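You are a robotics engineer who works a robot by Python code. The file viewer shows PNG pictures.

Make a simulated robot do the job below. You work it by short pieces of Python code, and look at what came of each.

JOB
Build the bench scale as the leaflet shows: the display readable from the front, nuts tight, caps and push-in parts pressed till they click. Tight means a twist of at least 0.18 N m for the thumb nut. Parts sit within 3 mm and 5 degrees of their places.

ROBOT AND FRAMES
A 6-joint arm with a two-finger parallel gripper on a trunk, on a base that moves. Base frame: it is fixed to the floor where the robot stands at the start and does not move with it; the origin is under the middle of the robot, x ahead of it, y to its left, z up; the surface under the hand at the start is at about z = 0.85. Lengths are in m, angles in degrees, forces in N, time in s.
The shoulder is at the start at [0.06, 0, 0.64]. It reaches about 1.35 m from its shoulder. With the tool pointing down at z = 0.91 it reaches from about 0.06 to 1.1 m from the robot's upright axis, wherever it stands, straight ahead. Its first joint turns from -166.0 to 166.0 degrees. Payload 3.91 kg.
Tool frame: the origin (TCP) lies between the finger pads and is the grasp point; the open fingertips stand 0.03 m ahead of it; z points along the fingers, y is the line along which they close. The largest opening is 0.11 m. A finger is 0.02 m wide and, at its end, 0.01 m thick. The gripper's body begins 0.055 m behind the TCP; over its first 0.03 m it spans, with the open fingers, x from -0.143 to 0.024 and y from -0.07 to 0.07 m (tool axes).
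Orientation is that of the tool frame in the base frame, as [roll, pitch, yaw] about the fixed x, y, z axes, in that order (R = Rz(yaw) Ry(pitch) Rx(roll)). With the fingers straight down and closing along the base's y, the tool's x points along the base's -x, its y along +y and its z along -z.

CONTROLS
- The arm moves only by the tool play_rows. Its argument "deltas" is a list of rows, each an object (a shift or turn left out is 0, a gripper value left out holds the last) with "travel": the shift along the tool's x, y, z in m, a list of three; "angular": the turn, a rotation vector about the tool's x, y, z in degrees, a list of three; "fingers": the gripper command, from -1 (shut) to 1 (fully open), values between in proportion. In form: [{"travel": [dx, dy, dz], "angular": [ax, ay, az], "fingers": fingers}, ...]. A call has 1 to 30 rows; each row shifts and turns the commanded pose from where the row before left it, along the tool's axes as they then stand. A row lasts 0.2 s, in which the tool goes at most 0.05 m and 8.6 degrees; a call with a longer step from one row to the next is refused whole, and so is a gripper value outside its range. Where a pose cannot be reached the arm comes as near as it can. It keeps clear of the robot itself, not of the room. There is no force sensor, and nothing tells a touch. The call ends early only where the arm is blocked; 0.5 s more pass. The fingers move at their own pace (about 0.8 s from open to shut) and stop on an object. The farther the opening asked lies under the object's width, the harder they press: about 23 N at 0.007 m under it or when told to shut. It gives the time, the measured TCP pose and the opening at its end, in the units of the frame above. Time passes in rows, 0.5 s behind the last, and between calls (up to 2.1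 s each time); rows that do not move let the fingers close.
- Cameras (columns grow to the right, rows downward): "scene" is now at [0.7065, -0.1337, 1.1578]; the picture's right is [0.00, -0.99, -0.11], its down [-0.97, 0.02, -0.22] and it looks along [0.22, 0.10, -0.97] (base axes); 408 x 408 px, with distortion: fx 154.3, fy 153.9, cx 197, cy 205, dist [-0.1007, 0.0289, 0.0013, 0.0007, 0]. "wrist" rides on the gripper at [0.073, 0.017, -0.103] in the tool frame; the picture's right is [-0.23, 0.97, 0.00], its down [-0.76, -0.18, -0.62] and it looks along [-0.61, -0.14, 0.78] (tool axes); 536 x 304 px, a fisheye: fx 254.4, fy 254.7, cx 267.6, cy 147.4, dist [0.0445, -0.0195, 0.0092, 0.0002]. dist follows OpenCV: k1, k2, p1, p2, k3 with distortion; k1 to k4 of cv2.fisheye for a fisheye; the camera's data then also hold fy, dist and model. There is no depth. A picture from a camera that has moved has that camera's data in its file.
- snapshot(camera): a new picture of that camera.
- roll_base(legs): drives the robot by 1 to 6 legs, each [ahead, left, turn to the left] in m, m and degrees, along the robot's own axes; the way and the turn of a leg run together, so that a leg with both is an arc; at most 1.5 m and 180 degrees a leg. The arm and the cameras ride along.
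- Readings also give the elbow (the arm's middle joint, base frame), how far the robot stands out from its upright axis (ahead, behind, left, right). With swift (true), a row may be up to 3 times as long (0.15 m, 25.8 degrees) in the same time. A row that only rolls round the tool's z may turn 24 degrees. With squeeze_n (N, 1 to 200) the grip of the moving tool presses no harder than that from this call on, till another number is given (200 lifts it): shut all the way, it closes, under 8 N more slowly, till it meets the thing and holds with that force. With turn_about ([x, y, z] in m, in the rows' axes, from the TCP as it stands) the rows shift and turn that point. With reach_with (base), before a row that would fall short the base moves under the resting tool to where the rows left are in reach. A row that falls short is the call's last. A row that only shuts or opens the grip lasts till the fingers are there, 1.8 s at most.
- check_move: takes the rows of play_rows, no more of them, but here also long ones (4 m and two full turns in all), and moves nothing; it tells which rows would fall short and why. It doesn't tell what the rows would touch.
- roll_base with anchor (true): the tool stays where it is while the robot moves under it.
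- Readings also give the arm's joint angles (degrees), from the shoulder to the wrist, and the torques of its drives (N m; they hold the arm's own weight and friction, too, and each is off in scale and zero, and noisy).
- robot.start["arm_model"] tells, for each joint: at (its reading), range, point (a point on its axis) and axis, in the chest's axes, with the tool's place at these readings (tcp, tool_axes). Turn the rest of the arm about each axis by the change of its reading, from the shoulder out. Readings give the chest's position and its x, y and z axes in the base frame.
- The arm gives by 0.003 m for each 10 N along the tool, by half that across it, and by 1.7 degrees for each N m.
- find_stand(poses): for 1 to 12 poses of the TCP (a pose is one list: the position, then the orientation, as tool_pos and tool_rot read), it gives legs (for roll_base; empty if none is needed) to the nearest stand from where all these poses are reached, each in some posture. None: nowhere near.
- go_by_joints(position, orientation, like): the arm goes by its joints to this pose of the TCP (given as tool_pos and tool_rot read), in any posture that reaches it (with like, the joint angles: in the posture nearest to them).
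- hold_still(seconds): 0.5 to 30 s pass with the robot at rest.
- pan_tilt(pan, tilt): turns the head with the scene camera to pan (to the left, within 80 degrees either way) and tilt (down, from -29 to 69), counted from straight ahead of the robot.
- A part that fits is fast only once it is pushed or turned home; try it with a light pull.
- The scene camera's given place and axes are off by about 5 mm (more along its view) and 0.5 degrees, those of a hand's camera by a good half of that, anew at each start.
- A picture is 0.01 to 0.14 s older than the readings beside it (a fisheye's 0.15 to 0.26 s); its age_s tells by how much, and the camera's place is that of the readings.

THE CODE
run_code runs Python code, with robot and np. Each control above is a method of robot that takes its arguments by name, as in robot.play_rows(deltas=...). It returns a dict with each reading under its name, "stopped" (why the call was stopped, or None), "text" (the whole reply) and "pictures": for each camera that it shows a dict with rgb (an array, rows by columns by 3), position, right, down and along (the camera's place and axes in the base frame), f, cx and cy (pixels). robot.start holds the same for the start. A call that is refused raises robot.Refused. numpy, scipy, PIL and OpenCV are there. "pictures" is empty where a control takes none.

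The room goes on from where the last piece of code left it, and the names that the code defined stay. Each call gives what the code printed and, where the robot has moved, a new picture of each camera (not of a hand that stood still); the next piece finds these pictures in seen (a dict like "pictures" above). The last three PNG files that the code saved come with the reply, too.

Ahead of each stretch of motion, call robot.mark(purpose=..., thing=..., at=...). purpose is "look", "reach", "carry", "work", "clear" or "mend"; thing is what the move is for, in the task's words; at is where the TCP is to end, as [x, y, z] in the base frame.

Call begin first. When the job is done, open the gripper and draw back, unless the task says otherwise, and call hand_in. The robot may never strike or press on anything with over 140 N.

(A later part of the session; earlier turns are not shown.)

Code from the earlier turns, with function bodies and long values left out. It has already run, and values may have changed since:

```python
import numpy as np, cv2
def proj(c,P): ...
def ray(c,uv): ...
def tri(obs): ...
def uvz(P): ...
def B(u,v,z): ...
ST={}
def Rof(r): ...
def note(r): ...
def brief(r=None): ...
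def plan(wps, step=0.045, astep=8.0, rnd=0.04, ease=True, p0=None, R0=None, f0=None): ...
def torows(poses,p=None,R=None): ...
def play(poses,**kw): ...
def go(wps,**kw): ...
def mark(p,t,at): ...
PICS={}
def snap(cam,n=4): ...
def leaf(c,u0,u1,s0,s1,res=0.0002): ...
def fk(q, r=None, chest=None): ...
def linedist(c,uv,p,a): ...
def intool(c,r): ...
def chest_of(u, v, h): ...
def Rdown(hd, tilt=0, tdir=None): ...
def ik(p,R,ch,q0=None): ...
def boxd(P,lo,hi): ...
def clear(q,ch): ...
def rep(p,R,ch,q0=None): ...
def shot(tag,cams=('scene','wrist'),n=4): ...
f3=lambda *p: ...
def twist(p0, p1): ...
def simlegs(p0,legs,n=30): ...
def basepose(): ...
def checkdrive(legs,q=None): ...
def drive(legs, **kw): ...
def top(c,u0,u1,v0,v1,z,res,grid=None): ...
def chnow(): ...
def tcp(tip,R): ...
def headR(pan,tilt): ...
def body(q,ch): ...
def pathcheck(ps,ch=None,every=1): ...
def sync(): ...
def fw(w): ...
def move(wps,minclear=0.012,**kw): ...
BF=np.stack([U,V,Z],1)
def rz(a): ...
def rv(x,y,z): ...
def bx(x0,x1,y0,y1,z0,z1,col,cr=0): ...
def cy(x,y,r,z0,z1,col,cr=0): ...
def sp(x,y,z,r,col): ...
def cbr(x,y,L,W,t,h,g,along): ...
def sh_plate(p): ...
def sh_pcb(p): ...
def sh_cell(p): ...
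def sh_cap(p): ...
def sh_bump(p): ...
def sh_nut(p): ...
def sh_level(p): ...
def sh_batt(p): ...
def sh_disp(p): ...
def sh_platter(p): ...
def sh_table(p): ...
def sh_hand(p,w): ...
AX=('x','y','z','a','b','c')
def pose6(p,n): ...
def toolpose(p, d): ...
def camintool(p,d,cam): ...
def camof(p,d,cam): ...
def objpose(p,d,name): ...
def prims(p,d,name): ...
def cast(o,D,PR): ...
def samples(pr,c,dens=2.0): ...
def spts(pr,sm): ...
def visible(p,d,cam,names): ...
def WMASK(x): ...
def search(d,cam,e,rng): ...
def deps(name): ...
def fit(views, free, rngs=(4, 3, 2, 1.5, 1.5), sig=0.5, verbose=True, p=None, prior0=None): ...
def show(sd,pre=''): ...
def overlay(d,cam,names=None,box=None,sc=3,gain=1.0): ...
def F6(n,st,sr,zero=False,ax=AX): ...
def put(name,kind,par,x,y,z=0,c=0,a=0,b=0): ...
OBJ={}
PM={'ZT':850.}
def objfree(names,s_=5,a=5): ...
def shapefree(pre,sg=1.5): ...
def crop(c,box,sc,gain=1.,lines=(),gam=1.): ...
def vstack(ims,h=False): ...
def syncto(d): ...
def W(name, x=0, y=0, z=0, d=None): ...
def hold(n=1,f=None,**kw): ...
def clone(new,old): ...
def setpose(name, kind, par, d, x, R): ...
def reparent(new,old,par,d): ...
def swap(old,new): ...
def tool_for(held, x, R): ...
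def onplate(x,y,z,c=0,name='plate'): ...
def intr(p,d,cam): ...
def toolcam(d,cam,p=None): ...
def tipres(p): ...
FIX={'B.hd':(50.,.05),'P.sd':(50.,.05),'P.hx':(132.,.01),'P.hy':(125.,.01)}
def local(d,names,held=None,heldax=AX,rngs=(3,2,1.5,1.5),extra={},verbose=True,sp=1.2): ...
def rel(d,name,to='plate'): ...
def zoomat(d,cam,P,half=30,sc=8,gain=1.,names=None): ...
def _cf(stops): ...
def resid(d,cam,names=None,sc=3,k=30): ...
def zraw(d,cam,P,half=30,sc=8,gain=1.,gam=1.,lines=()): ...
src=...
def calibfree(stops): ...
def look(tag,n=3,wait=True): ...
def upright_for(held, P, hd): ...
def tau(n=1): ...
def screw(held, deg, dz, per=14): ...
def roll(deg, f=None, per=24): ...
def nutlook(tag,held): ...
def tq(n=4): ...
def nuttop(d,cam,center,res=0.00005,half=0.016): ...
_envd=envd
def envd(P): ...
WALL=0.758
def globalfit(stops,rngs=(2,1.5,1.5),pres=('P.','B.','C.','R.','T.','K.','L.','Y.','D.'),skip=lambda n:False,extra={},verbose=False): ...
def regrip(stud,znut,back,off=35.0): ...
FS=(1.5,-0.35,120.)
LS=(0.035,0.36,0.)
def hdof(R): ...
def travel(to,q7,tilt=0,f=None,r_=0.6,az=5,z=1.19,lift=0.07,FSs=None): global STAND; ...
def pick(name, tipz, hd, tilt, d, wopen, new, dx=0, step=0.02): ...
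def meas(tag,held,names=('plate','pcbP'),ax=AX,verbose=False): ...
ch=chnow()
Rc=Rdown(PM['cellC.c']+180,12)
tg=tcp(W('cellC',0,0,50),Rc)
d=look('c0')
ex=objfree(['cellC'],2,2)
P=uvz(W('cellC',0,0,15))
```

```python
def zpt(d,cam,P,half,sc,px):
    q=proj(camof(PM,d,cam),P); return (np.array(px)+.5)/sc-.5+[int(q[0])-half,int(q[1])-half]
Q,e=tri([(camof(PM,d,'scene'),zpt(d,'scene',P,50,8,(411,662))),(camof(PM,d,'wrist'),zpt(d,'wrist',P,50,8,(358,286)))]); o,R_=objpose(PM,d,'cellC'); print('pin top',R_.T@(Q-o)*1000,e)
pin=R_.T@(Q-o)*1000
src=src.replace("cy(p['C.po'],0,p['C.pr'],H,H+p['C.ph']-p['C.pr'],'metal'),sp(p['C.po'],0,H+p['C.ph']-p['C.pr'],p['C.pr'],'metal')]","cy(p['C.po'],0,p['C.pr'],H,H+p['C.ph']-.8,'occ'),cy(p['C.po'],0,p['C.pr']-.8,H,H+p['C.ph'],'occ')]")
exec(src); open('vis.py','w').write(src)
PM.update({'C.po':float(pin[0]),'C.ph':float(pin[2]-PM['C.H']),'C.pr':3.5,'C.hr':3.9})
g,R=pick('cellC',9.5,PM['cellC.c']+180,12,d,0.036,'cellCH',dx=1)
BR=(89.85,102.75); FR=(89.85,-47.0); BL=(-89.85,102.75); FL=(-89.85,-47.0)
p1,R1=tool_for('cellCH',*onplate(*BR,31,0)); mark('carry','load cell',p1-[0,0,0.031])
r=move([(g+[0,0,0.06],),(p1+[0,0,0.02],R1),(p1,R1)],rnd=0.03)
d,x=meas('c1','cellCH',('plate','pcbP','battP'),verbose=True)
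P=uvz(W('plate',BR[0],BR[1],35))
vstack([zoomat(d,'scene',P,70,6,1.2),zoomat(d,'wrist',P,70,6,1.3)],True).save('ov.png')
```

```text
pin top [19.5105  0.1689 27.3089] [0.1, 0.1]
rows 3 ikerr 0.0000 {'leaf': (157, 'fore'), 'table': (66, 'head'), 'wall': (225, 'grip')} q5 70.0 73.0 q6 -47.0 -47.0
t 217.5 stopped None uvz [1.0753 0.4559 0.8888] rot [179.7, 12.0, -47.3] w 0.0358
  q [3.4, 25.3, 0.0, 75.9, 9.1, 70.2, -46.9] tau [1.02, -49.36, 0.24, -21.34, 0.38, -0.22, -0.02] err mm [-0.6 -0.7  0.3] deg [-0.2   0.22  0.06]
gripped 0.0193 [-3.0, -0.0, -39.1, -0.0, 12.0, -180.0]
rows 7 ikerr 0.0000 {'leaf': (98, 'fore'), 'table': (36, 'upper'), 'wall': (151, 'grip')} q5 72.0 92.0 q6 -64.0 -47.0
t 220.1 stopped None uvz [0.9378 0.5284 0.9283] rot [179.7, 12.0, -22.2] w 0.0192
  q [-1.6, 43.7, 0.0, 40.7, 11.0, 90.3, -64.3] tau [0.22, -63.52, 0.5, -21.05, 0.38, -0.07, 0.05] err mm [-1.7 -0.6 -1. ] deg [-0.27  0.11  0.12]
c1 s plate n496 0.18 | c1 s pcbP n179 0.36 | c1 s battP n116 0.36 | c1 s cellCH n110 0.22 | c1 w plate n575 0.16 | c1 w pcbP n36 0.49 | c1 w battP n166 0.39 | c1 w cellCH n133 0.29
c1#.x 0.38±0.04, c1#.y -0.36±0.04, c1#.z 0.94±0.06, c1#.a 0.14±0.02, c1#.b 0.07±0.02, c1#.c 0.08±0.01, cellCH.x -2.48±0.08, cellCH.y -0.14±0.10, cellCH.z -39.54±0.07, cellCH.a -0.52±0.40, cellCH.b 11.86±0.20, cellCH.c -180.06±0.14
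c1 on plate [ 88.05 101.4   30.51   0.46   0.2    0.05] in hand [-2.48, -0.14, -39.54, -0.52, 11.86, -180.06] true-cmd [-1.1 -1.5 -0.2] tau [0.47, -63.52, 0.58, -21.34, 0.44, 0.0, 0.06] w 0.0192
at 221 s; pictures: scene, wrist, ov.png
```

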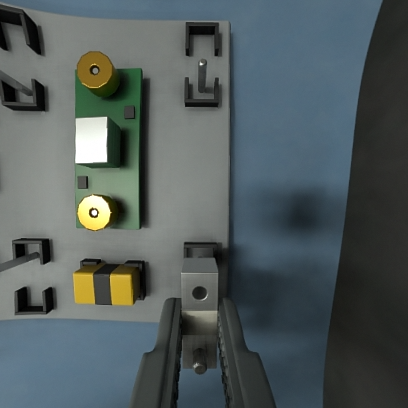

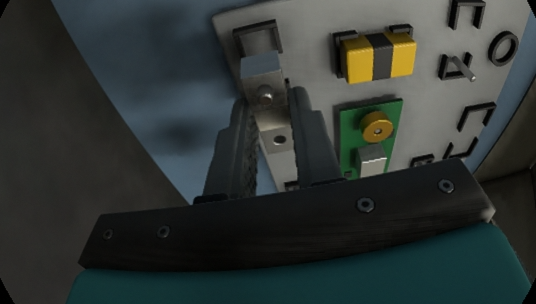

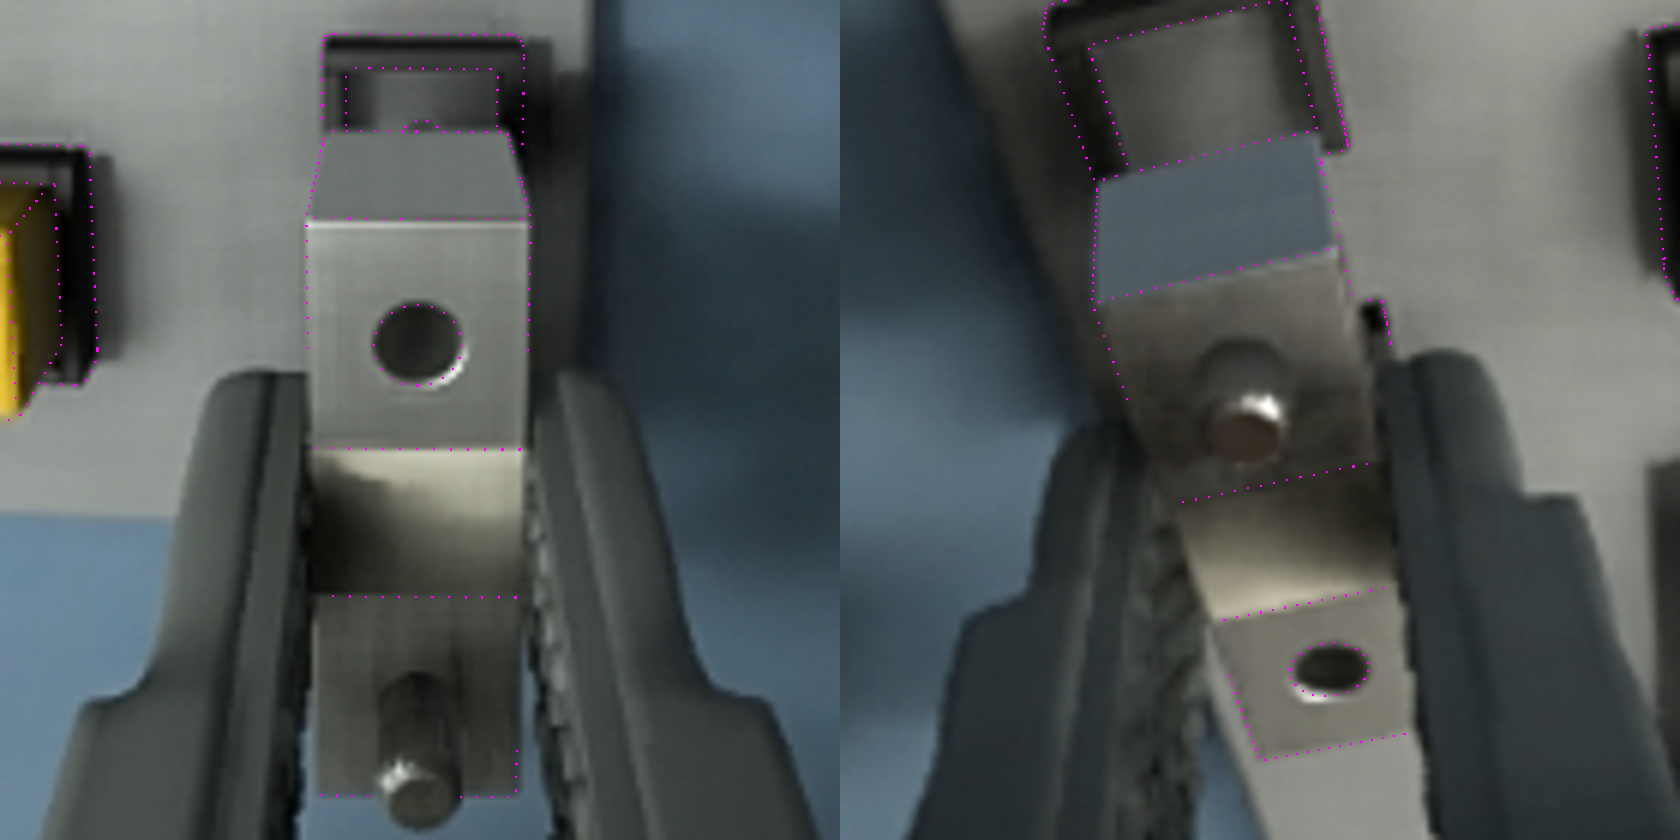

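```python
fr={}
for t_ in('c0','c1','b2','nA7'): fr.update(F6(t_+'#',2,.15,True))
fr.update(F6('pcbP',1,.3,ax='xyzc')); fr.update(F6('battP',1,1,ax='xyzc')); fr.update(F6('nutAP',1,1,ax='xyz')); fr.update(F6('nutBP',1,1,ax='xyz'))
for t_ in('nA7',): PICS[t_]['objs']=[k for k in PICS[t_]['objs']]
sd=fit([(PICS[t_],cam,['plate','pcbP','battP','nutAP','nutBP']) for t_ in('c0','c1','b2','nA7') for cam in('scene','wrist')],fr,rngs=(2,1.5,1.5)); show(sd,('pcbP','battP','nut'))
local(d,['plate'],'cellCH',sp=2,verbose=False); print(rel(d,'cellCH'))
def insert(d,held,xy,c,z1,z2,step=0.006):
    syncto(d); p1,R1=tool_for(held,*onplate(*xy,z1,c)); p2,_=tool_for(held,*onplate(*xy,z2,c))
    ps=plan([(p1,R1)],step=0.004,ease=False); ps+=plan([(p2,R1)],step=step,p0=p1,R0=R1)
    pathcheck(ps,every=3); return play(ps)
insert(d,'cellCH',BR,0,30,-0.8)
d,x=meas('c2','cellCH',('plate',))
```

```text
c0 s plate n423 0.09 | c0 s pcbP n28 0.26 | c0 s battP n148 0.27 | c0 s nutBP n46 0.24 | c0 w plate n276 0.13 | c1 s plate n497 0.15 | c1 s pcbP n178 0.30 | c1 s battP n112 0.22 | c1 s nutAP n47 0.27 | c1 s nutBP n48 0.56 | c1 w plate n575 0.15 | c1 w pcbP n34 0.30 | c1 w battP n161 0.22 | c1 w nutBP n61 0.18 | b2 s plate n535 0.25 | b2 s pcbP n65 0.39 | b2 s nutBP n63 0.32 | b2 w plate n238 0.37 | b2 w pcbP n168 0.28 | b2 w nutAP n65 0.18 | b2 w nutBP n83 0.67 | nA7 s plate n669 0.13 | nA7 s pcbP n132 0.50 | nA7 s nutBP n53 0.36 | nA7 w plate n318 0.71 | nA7 w pcbP n129 0.58 | nA7 w nutBP n20 0.96
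pcbP.x -19.68±0.04, pcbP.y 27.90±0.03, pcbP.z 5.81±0.04, pcbP.c 0.26±0.06, battP.x 89.53±0.05, battP.y 27.83±0.05, battP.z -0.26±0.07, battP.c 90.35±0.14, nutAP.x -70.08±0.13, nutAP.y 27.60±0.08, nutAP.z 9.64±0.12, nutBP.x 30.10±0.06, nutBP.y 27.79±0.05, nutBP.z 9.87±0.06
[ 87.96 101.56  30.1    0.42   0.22   0.07]
rows 8 ikerr 0.0000 {'leaf': (98, 'elbow'), 'table': (37, 'upper'), 'wall': (149, 'grip')} q5 87.0 91.0 q6 -65.0 -64.0
c2 on plate [ 90.15 102.99   1.17  -1.13  -1.34   0.  ] in hand [-2.68, 0.17, -38.96, 0.63, 13.6, -179.88] true-cmd [0.2 0.5 1.4] tau [1.43, -61.71, 0.59, -19.61, -0.04, 0.05, 0.05] w 0.0193
at 223 s; pictures: scene, wrist
```

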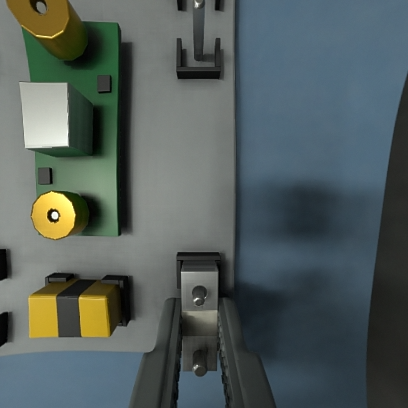

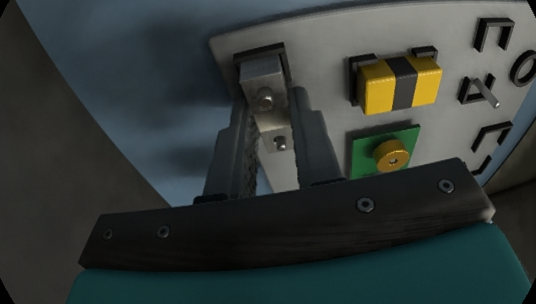

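```python
for a_,v_ in zip(AX,(-2.48,-0.14,-39.54,-0.3,11.86,-180.06)): PM['cellCH.'+a_]=v_
def inhand_shift(d0,d1,held):
    o=[]
    for cam in('scene','wrist'):
        q=proj(camof(PM,d0,cam),uvz(W(held,0,0,{'cell':19,'batt':19,'disp':19,'cap':12,'bump':18,'level':17}[OBJ[held][0]],d0))); m=np.zeros(d0[cam]['rgb'].shape[:2],np.uint8)
        o.append(vstack([crop(x_[cam],(q[0]-35,q[1]-65,q[0]+35,q[1]+65),5,1.3) for x_ in(d0,d1)],True))
    return vstack(o,True)
def meas(tag,held,names=('plate',),free=False,verbose=False):
    d=look(tag); ax='xyzab' if OBJ[held][0] in('cap','bump','level','nut') else AX
    if free: local(d,list(names),held,ax,sp=2,verbose=verbose)
    else: local(d,list(names),None,sp=2,verbose=verbose)
    x=rel(d,held); tp=BF@toolpose(PM,d)[0]
    print(tag,'on plate',x,'in hand',[round(float(PM[held+'.'+a]),2) for a in ax],'true-cmd',(uvz(tp-ST['cp'])*1000).round(1),'tau',d['r']['joint torques'],'w',d['r']['grip_width']); return d,x
print(rel(d,'cellCH'))
def push(mm,step=0.003): return play(plan([(ST['cp']-[0,0,mm/1000],)],step=step,ease=False))
push(3.5); d,x=meas('c3','cellCH')
inhand_shift(PICS['c1'],d,'cellCH').save('ov.png')
```

```text
[ 89.83 103.3    0.64  -0.2    0.4   -0.29]
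c3 on plate [ 89.93 103.28   0.33  -0.06   0.79  -0.29] in hand [-2.48, -0.14, -39.54, -0.3, 11.86, -180.06] true-cmd [0.6 0.4 4.5] tau [1.45, -55.89, 0.5, -17.58, -0.19, 0.39, -0.01] w 0.0193
at 224 s; pictures: scene, wrist, ov.png
```

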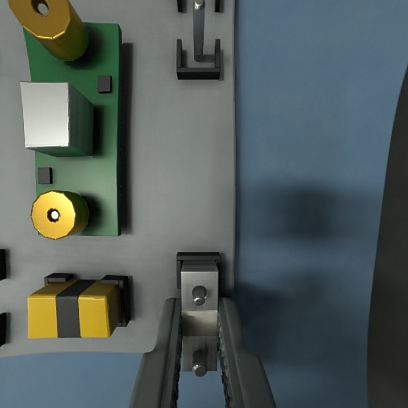

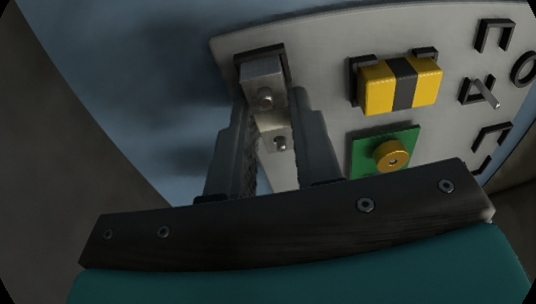

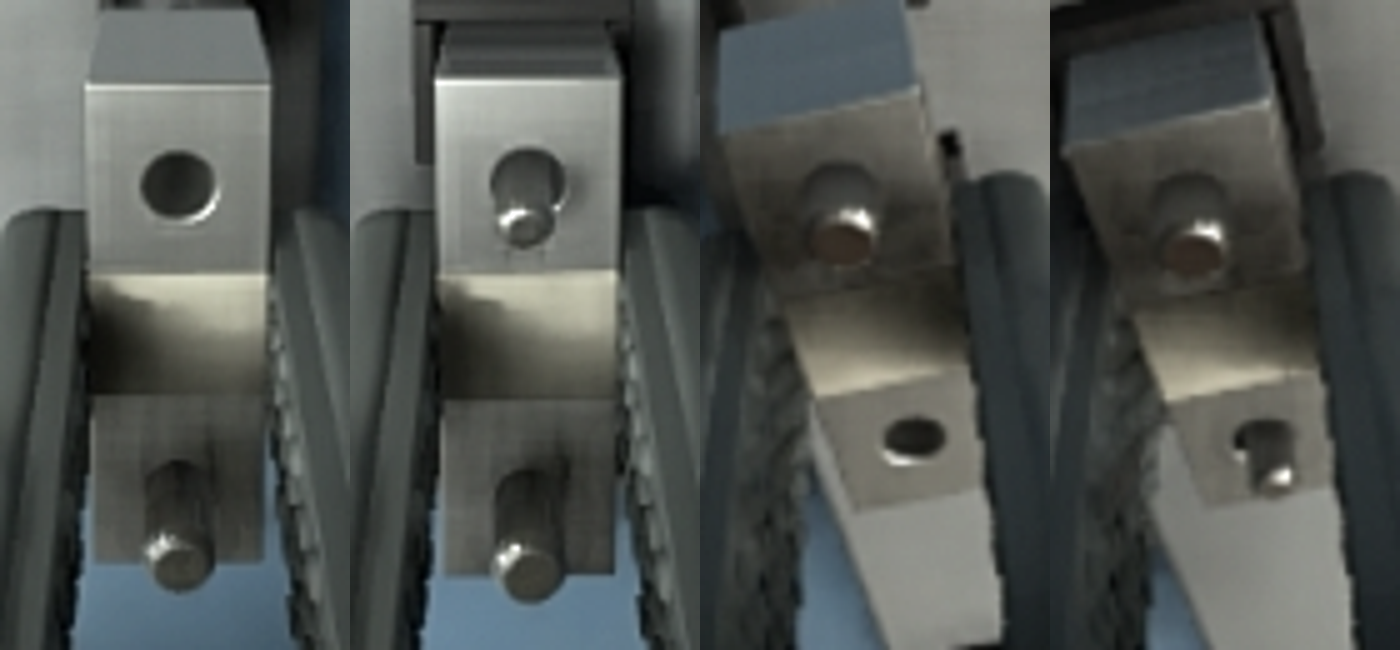

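```python
local(d,['plate'],'cellCH',sp=2); print(rel(d,'cellCH'))
P=uvz(W('plate',BR[0],BR[1],15))
vstack([zoomat(d,'scene',P,70,6,1.4),zoomat(d,'wrist',P,70,6,1.8)],True).save('ov.png')
```

```text
c3 s plate n344 0.17 | c3 s cellCH n83 0.13 | c3 w plate n532 0.13 | c3 w cellCH n110 0.23
c3#.x 0.18±0.04, c3#.y -0.65±0.03, c3#.z -0.09±0.06, c3#.a -0.07±0.02, c3#.b 0.14±0.03, c3#.c 0.19±0.01, cellCH.x -2.68±0.09, cellCH.y 0.19±0.09, cellCH.z -38.97±0.07, cellCH.a 0.69±0.36, cellCH.b 13.60±0.18, cellCH.c -179.88±0.10
[ 90.25 102.95   0.85  -1.04  -0.95   0.01]
at 224 s; pictures: ov.png
```

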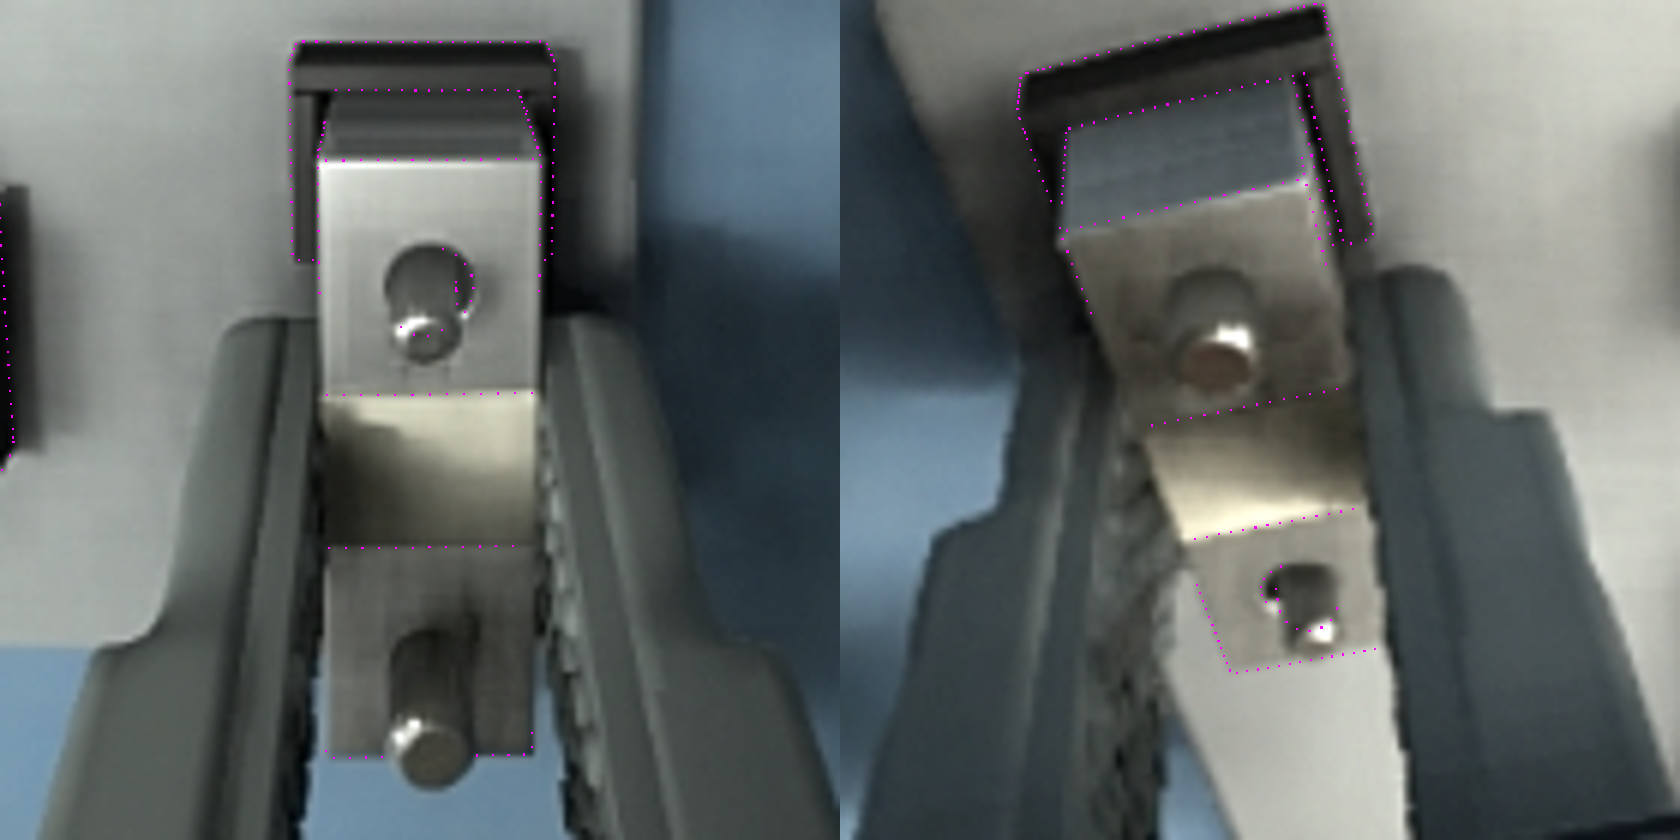

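```python
PM['P.ph']=28.; FIX['P.ph']=(28.,.01)
put('cellBR','cell','plate',*BR,0.3,c=0); swap('cellCH','cellBR')
mark('clear','load cell',ST['cp']+[0,0,0.06]); hold(1,fw(0.036))
d=look('c4'); local(d,['plate','cellBR'],extra=F6('cellBR',1,1),sp=2); print(rel(d,'cellBR')); syncto(d)
print(PM['cellD.x'],PM['cellD.y'],PM['cellD.c'])
Rc=Rdown(PM['cellD.c']+180,12); tg=tcp(W('cellD',0,0,50),Rc); mark('reach','load cell',tcp(W('cellD',0,0,9.5),Rc))
wps=[(ST['cp']+[0,0,0.075],),(B(1.20,0.27,0.975),Rdown(255,12)),(tg,Rc,fw(0.042))]
print(robot.check_move(deltas=torows(plan(wps,rnd=0.05)))['text'])
r=move(wps,rnd=0.05)
d=look('c5'); local(d,['cellD','bumpD','capD','capC','platter'],extra=objfree(['cellD'],3,3),sp=2,rngs=(5,4,3,2,1.5))
P=uvz(W('cellD',0,0,15))
vstack([zoomat(d,'scene',P,50,6,1.2),zoomat(d,'wrist',P,50,6,1.3)],True).save('ov.png')
```

```text
c4 s plate n351 0.19 | c4 s cellBR n143 0.17 | c4 w plate n575 0.16 | c4 w cellBR n171 0.30
c4#.x -0.25±0.04, c4#.y -0.10±0.03, c4#.z -0.33±0.06, c4#.a 0.09±0.02, c4#.b 0.12±0.03, c4#.c 0.04±0.01, cellBR.x 90.07±0.09, cellBR.y 102.96±0.08, cellBR.z -0.05±0.08, cellBR.a -0.73±0.26, cellBR.b 0.42±0.17, cellBR.c -0.06±0.09
[ 90.07 102.96  -0.05  -0.73   0.42  -0.06]
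1274.3371729635628 142.20016278501393 96.12740146807087
every row is in reach
rows 15 ikerr 0.0000 {'leaf': (90, 'head'), 'table': (40, 'upper'), 'wall': (149, 'grip')} q5 86.0 94.0 q6 -166.0 -64.0
t 229.1 stopped None uvz [1.2771 0.1512 0.9298] rot [179.6, 12.1, 69.7] w 0.0412
  q [7.4, -3.0, 0.0, 108.4, 2.7, 86.2, -166.2] tau [0.36, -21.26, 0.21, -20.1, 0.05, 0.56, -0.05] err mm [4.3 1.  0.8] deg [-0.23 -0.33 -0.04]
c5 s cellD n160 0.33 | c5 s bumpD n59 0.07 | c5 s capD n32 0.34 | c5 w cellD n167 0.43 | c5 w bumpD n14 0.62 | c5 w capD n40 0.16
c5#.x -0.56±0.18, c5#.y -0.41±0.17, c5#.z -0.21±0.13, c5#.a -0.19±0.12, c5#.b 0.08±0.08, c5#.c -0.06±0.06, cellD.x 1274.12±0.15, cellD.y 142.16±0.12, cellD.c 95.89±0.21
at 230 s; pictures: scene, wrist, ov.png
```

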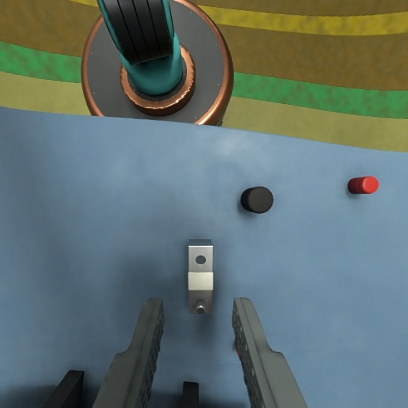

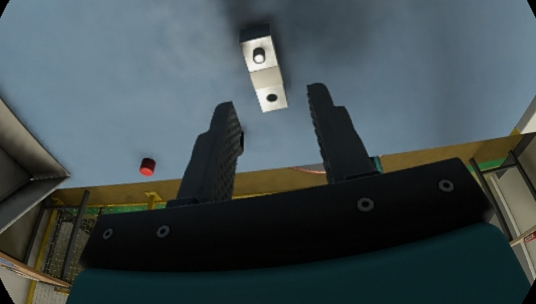

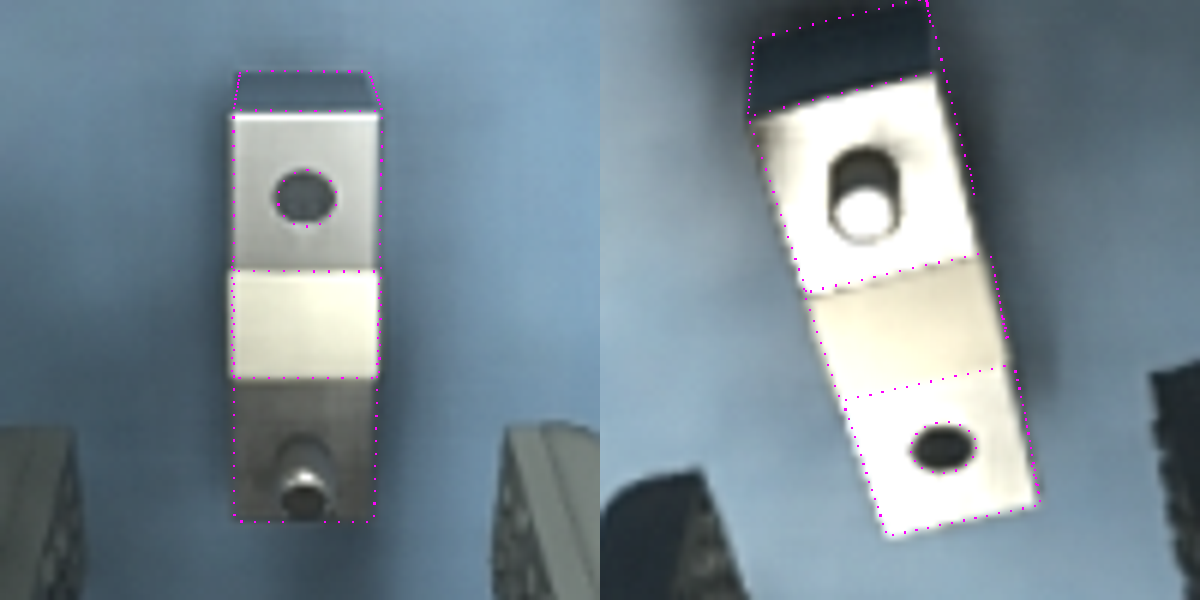

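```python
g,R=pick('cellD',9.5,PM['cellD.c']+180,12,d,0.036,'cellDH',dx=1)
p1,R1=tool_for('cellDH',*onplate(*FR,33,0)); mark('carry','load cell',p1-[0,0,0.033])
r=move([(g+[0,0,0.075],Rdown(272,12)),(B(1.12,0.33,0.965),Rdown(205,12)),(p1+[0,0,0.022],R1),(p1,R1)],rnd=0.04)
d,x=meas('c6','cellDH',free=True,verbose=True)
P=uvz(W('plate',*FR,35))
vstack([zoomat(d,'scene',P,70,5,1.2),zoomat(d,'wrist',P,70,5,1.3)],True).save('ov.png')
```

```text
rows 4 ikerr 0.0000 {'leaf': (193, 'grip'), 'table': (66, 'head'), 'wall': (481, 'wcam')} q5 82.0 85.0 q6 -166.0 -166.0
t 230.9 stopped None uvz [1.2736 0.1475 0.8897] rot [-179.9, 12.2, 69.8] w 0.0361
  q [7.3, -2.2, 0.0, 112.0, 3.1, 81.8, -166.4] tau [0.01, -21.38, 0.6, -20.14, 0.25, 0.52, 0.09] err mm [0.1 0.2 1.2] deg [-0.15  0.16  0.19]
gripped 0.0192 [-3.0, 0.0, -39.1, -0.0, 12.0, 180.0]
rows 16 ikerr 0.0000 {'leaf': (55, 'fore'), 'table': (92, 'head'), 'wall': (300, 'grip')} q5 78.0 89.0 q6 -165.0 -62.0
t 235.9 stopped None uvz [0.949  0.3783 0.9312] rot [180.0, 12.1, -22.0] w 0.0192
  q [-5.8, 25.9, 0.0, 70.5, 10.8, 77.5, -62.5] tau [0.68, -50.55, 0.47, -21.29, 0.56, -0.15, -0.04] err mm [-1.4 -1.5 -0.1] deg [0.04 0.09 0.25]
c6 s plate n785 0.16 | c6 s cellDH n108 0.15 | c6 w plate n554 0.20 | c6 w cellDH n135 0.26
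c6#.x 0.74±0.03, c6#.y 0.62±0.04, c6#.z 0.48±0.04, c6#.a 0.01±0.02, c6#.b 0.03±0.02, c6#.c 0.05±0.01, cellDH.x -2.60±0.08, cellDH.y -0.03±0.10, cellDH.z -39.60±0.06, cellDH.a -0.03±0.38, cellDH.b 11.83±0.19, cellDH.c 180.09±0.14
c6 on plate [ 89.45 -48.4   32.86   0.04   0.3    0.38] in hand [-2.6, -0.03, -39.6, -0.03, 11.83, 180.09] true-cmd [ 0.2 -1.4  0.3] tau [0.25, -49.93, 0.5, -21.68, 0.46, -0.08, 0.0] w 0.0192
at 236 s; pictures: scene, wrist, ov.png
```

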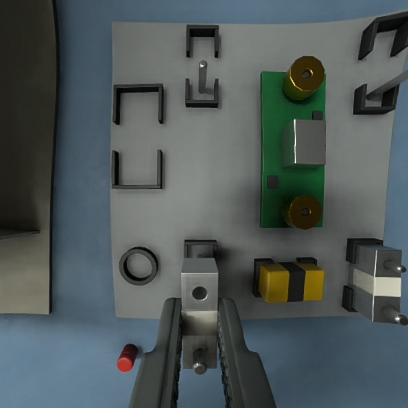

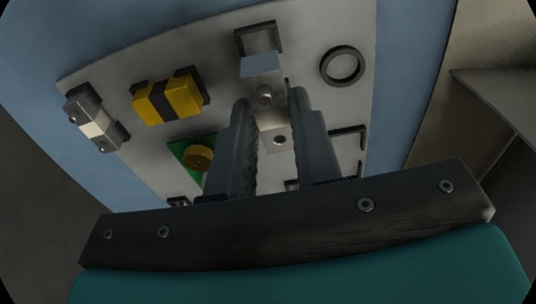

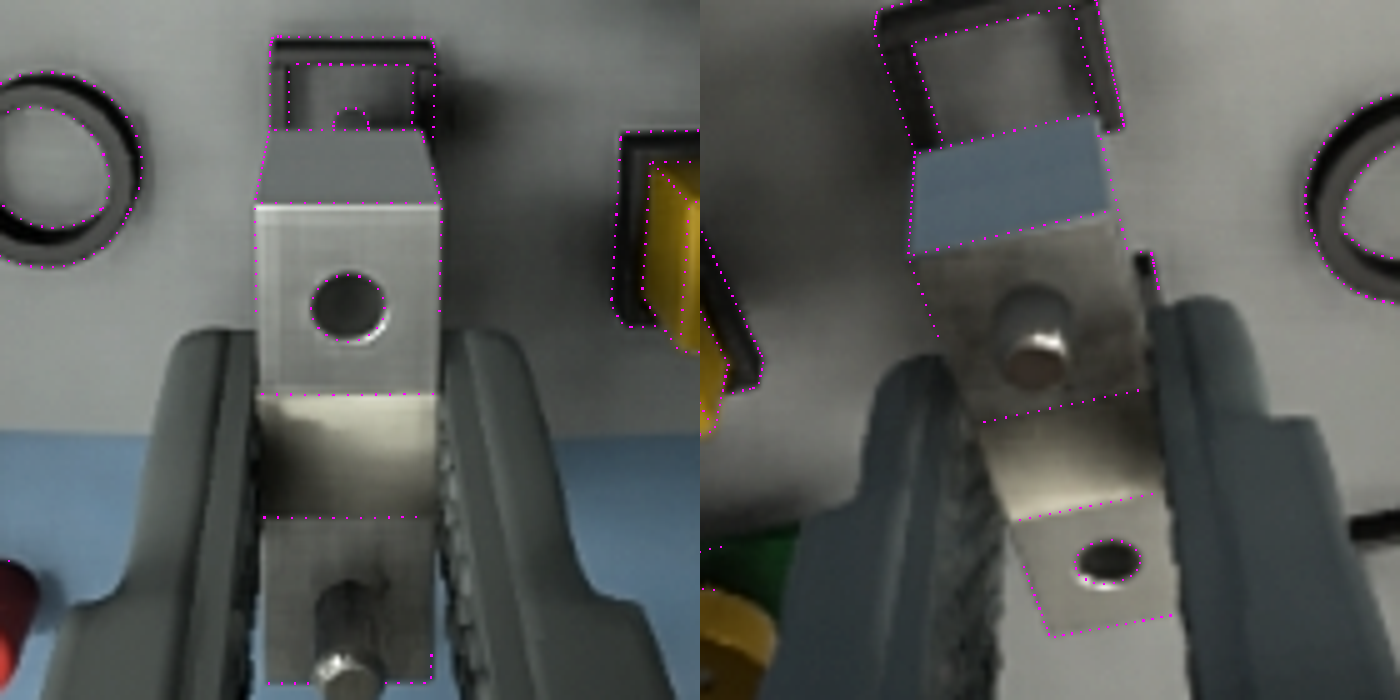

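```python
insert(d,'cellDH',FR,0,31.5,9)
d,x=meas('c7','cellDH')
if abs(x[2]-9)<1.5:
    insert(d,'cellDH',FR,0,8,-1.5,step=0.004)
    d,x=meas('c8','cellDH',free=True)
```

```text
rows 6 ikerr 0.0000 {'leaf': (49, 'fore'), 'table': (85, 'head'), 'wall': (300, 'grip')} q5 75.0 78.0 q6 -63.0 -62.0
c7 on plate [ 89.93 -46.22  10.37  -0.13  -0.19   0.02] in hand [-2.6, -0.03, -39.6, -0.03, 11.83, 180.09] true-cmd [-0.1  0.9  1.4] tau [2.36, -48.6, 0.66, -21.9, -0.05, -0.63, 0.05] w 0.0192
rows 5 ikerr 0.0000 {'leaf': (47, 'fore'), 'table': (75, 'head'), 'wall': (300, 'grip')} q5 74.0 75.0 q6 -63.0 -63.0
c8 on plate [ 89.98 -46.92   0.05  -0.3    0.36   0.1 ] in hand [-2.61, 0.17, -39.59, 0.65, 11.74, 180.11] true-cmd [0.3 0.  1.5] tau [0.6, -44.37, 0.42, -18.16, 0.29, 0.15, -0.06] w 0.0192
at 240 s; pictures: scene, wrist
```

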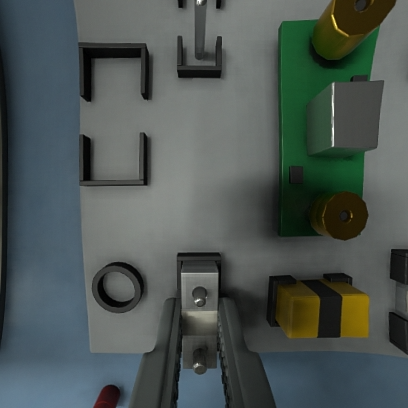

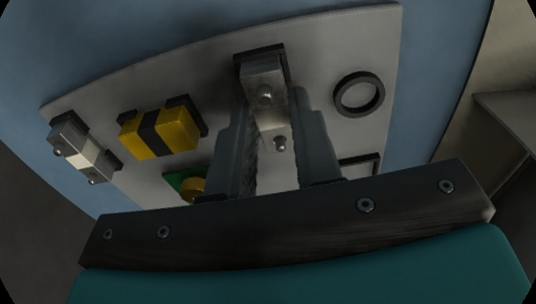

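```python
put('cellFR','cell','plate',89.95,-46.95,0.,c=0); swap('cellDH','cellFR')
mark('clear','load cell',ST['cp']+[0,0,0.06]); hold(1,fw(0.036))
mark('reach','load cell',tcp(W('cellB',0,0,9),Rdown(250)))
def travel(to,q7,tilt=0,f=None,r_=0.6,az=5,z=1.19,lift=0.07,FSs=None,via=None):
    bp=basepose(); a_=np.radians(bp[2]+az); pt=B(bp[0]+r_*np.cos(a_),bp[1]+r_*np.sin(a_),z); hd1=bp[2]+az-q7
    q7now=ST['r']['joint angles'][6]; Rt=Rdown(hd1,tilt); p0=ST['cp'].copy(); wps=[(p0+[0,0,lift],)]
    if abs(q7-q7now)>120 or via is not None: wps.append(((p0+[0,0,lift]+pt)/2 if via is None else via,Rdown(hd1+(q7-q7now)*0.6,tilt/2)))
    ps=plan(wps+[(pt,Rt,f)],rnd=0.06,astep=14); best,e=pathcheck(ps); assert e<0.002 and min(v[0] for v in best.values())>0.015
    qt,_=ik(pt,Rt,chnow(),[-az,0,0,80,0,98,q7])
    way=[bp,(0.0,0.0,10),(0.33,-0.39,62),FSs or FS] if to=='F' else [bp,(0.33,-0.39,62),(0.0,0.0,10),LS]
    legs=[twist(a,b) for a,b in zip(way[:-1],way[1:])]; checkdrive(legs,qt)
    play(ps,swift=True); r=drive(legs); print('base',basepose(),r['stopped'],r['text'].splitlines()[-1]); sync()
    return r
r=travel('L',112,f=fw(0.042),via=B(1.07,0.33,1.08))
Rc=Rdown(PM['cellB.c']+180); tg=tcp(W('cellB',0,0,50),Rc)
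r=move([(tg+[0,0,0.08],Rc),(tg,Rc)])
d=look('c9'); local(d,['cellB','cellA','disp','capA','bumpB'],extra=objfree(['cellB'],3,3),sp=2,rngs=(5,4,3,2,1.5))
P=uvz(W('cellB',0,0,15))
vstack([zoomat(d,'scene',P,50,5,1.2),zoomat(d,'wrist',P,50,5,1.3)],True).save('ov.png')
```

```text
rows 15 ikerr 0.0000 {'leaf': (53, 'fore'), 'table': (102, 'head'), 'wall': (300, 'grip')} q5 77.0 102.0 q6 -62.0 113.0
end [0.0349 0.36   0.    ] base-table 0.025 base-wall 0.11 min v -0.53 {'leaf': (np.float64(0.094), 'head'), 'table': (np.float64(0.215), 'upper'), 'wall': (np.float64(0.245), 'wcam')}
[[1.16, 0.11], [1.04, 0.08], [0.92, 0.06], [0.79, 0.07], [0.67, 0.1], [0.56, 0.16], [0.56, 0.16], [0.57, 0.16], [0.57, 0.16], [0.57, 0.16], [0.57, 0.16], [0.58, 0.21], [0.59, 0.26], [0.6, 0.31], [0.61, 0.37], [0.63, 0.42]]
base [ 0.0272  0.3636 -0.1   ] None cut short: leg 1
rows 8 ikerr 0.0000 {'leaf': (72, 'head'), 'table': (91, 'head'), 'wall': (250, 'wcam')} q5 76.0 99.0 q6 107.0 113.0
t 257.9 stopped None uvz [0.5048 0.3433 0.9306] rot [179.8, 0.0, 44.0] w 0.0413
  q [2.7, -17.1, 0.0, 120.7, 0.0, 76.2, 107.1] tau [-0.01, -6.31, 0.41, -20.79, -0.12, 0.07, 0.05] err mm [ 0.8 -0.9  1. ] deg [-0.14 -0.14  0.38]
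c9 s cellB n168 0.32 | c9 s cellA n103 0.29 | c9 s disp n189 0.36 | c9 s capA n16 0.36 | c9 w cellB n178 0.45 | c9 w disp n95 0.25 | c9 w capA n61 0.29
c9#.x 0.75±0.09, c9#.y 1.50±0.11, c9#.z -0.92±0.10, c9#.a 0.22±0.05, c9#.b 0.17±0.05, c9#.c 0.12±0.04, cellB.x 503.49±0.08, cellB.y 343.65±0.11, cellB.c 69.55±0.17
at 258 s; pictures: scene, wrist, ov.png
```

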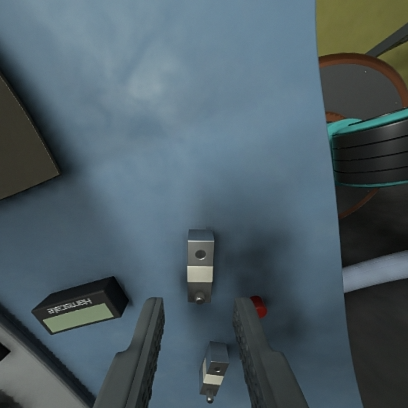

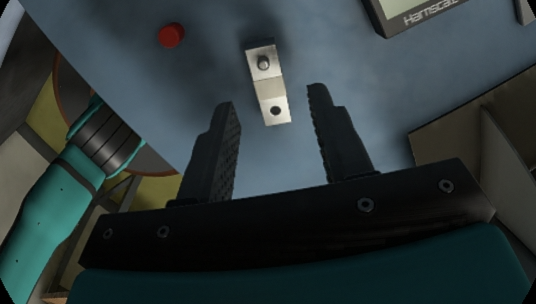

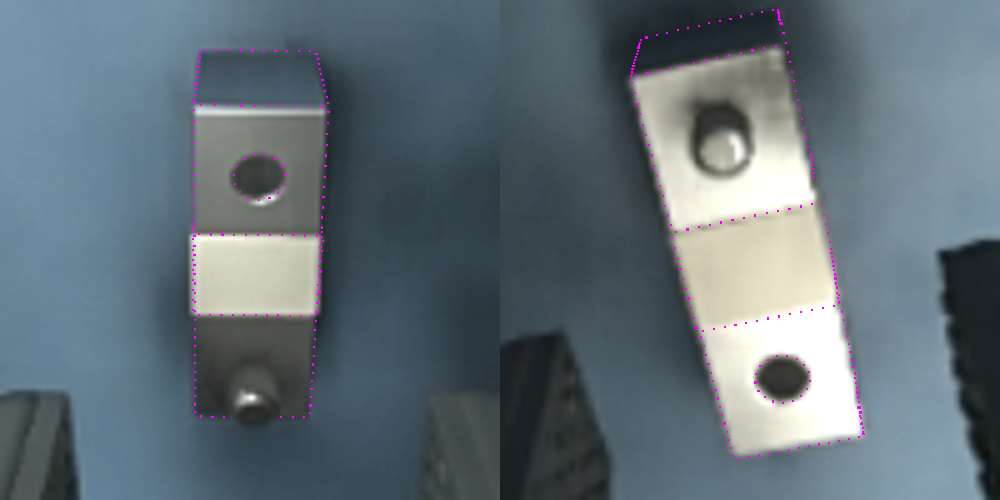

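```python
STRUT=np.array([[u_,0.225-0.075*t,0.853+0.19*t] for u_ in(0.665,0.925) for t in np.linspace(0,1,25)])
def envd(P):
    a,b,c=_envd(P); Q=uvz(P); ds=np.linalg.norm(Q[:,None]-STRUT[None],axis=2).min(1)-0.004
    return np.minimum(a,ds),b,WALL-Q[:,1]
def seat_cell(held,xy,c,tag):
    d,x=meas(tag+'a',held,free=True)
    insert(d,held,xy,c,31.5,9)
    d,x=meas(tag+'b',held)
    if abs(x[2]-9)<1.6:
        insert(d,held,xy,c,8,-1.5,step=0.004); d,x=meas(tag+'c',held,free=True)
    return d,x
g,R=pick('cellB',8.5,PM['cellB.c']+180,0,d,0.036,'cellBH')
p1,R1=tool_for('cellBH',*onplate(*FL,33,180)); mark('carry','load cell',p1-[0,0,0.033])
r=move([(g+[0,0,0.065],Rdown(255)),(B(0.68,0.37,0.955),Rdown(335)),(p1+[0,0,0.02],R1),(p1,R1)],rnd=0.035,astep=12,swift=True)
d,x=seat_cell('cellBH',FL,180,'c10')
```

```text
rows 4 ikerr 0.0000 {'leaf': (98, 'head'), 'table': (50, 'head'), 'wall': (319, 'wcam')} q5 71.0 75.0 q6 107.0 107.0
t 259.7 stopped None uvz [0.5018 0.3432 0.8879] rot [-179.9, 0.5, 43.1] w 0.0365
  q [2.8, -16.4, 0.0, 124.6, -0.5, 71.9, 108.1] tau [0.37, -6.22, 0.55, -20.93, -0.1, 0.1, 0.01] err mm [-1.7  0.3 -0.2] deg [-0.27  0.43 -0.15]
gripped 0.0191 [0.0, 0.0, -38.5, -0.0, 0.0, 180.0]
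rows 12 ikerr 0.0000 {'leaf': (32, 'head'), 'table': (76, 'head'), 'wall': (296, 'wcam')} q5 74.0 78.0 q6 -4.0 105.0
t 263.5 stopped None uvz [0.7644 0.3643 0.9312] rot [-179.7, 0.0, 157.5] w 0.019
  q [-0.1, 7.8, 0.0, 95.5, -0.3, 76.5, -3.4] tau [0.66, -32.81, 0.46, -21.02, 0.19, 0.01, 0.01] err mm [-2.  -2.3  0.2] deg [-0.28  0.11 -0.25]
c10a on plate [ -91.76  -50.28   32.66   -0.46    0.99 -179.3 ] in hand [-0.74, 0.49, -39.33, -0.09, 0.65, 181.02] true-cmd [-0.7 -3.6  0.5] tau [0.15, -32.48, 0.63, -21.58, 0.13, 0.09, 0.03] w 0.019
rows 6 ikerr 0.0000 {'leaf': (98, 'grip'), 'table': (70, 'head'), 'wall': (316, 'grip')} q5 73.0 76.0 q6 -3.0 -3.0
c10b on plate [ -89.97  -46.65    9.28    0.13    0.02 -179.8 ] in hand [-0.74, 0.49, -39.33, -0.09, 0.65, 181.02] true-cmd [-0.1  0.2  0.3] tau [0.57, -32.71, 0.77, -22.0, 0.05, 0.02, -0.06] w 0.019
rows 5 ikerr 0.0000 {'leaf': (104, 'wrist'), 'table': (60, 'head'), 'wall': (316, 'grip')} q5 72.0 73.0 q6 -3.0 -3.0
c10c on plate [-89.59 -46.83   6.84   1.24   0.56 179.92] in hand [-0.91, 0.58, -39.2, 0.76, 1.16, 181.21] true-cmd [ 0.5 -0.2  8.2] tau [0.3, -20.73, 0.89, -11.29, 0.2, 0.48, -0.05] w 0.0193
at 268 s; pictures: scene, wrist
```

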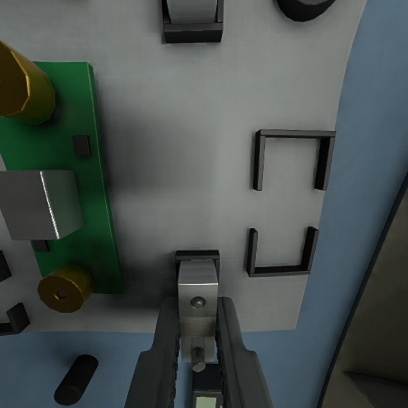

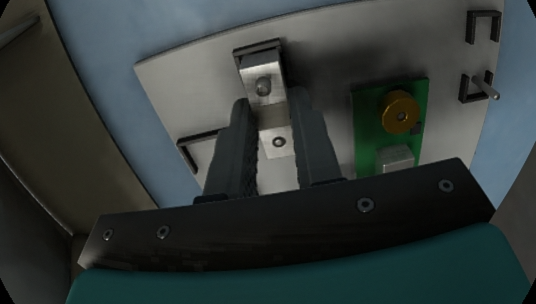

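```python
P=uvz(W('plate',*FL,15))
im0=vstack([zoomat(d,'scene',P,70,6,1.6),zoomat(d,'wrist',P,70,6,1.8)],True)
mark('mend','load cell',ST['cp']+[0,0,0.0095])
push(-9.8,0.005); d,x=meas('c10d','cellBH',free=True,verbose=True)
vstack([im0,vstack([zoomat(d,'scene',P,70,6,1.6),zoomat(d,'wrist',P,70,6,1.8)],True)]).save('ov.png')
```

```text
c10d s plate n516 0.16 | c10d s cellBH n95 0.19 | c10d w plate n340 0.31 | c10d w cellBH n135 0.39
c10d#.x 0.92±0.04, c10d#.y -0.88±0.05, c10d#.z 0.56±0.04, c10d#.a 0.01±0.03, c10d#.b 0.13±0.03, c10d#.c 0.12±0.01, cellBH.x -1.16±0.09, cellBH.y 0.74±0.08, cellBH.z -38.93±0.08, cellBH.a 1.23±0.34, cellBH.b 2.43±0.18, cellBH.c 181.17±0.11
c10d on plate [-89.87 -46.9    8.37   1.48   1.82 179.88] in hand [-1.16, 0.74, -38.93, 1.23, 2.43, 181.17] true-cmd [ 0.5 -0.2 -0.3] tau [0.72, -32.43, 0.76, -21.56, 0.09, 0.02, 0.01] w 0.0193
at 269 s; pictures: scene, wrist, ov.png
```

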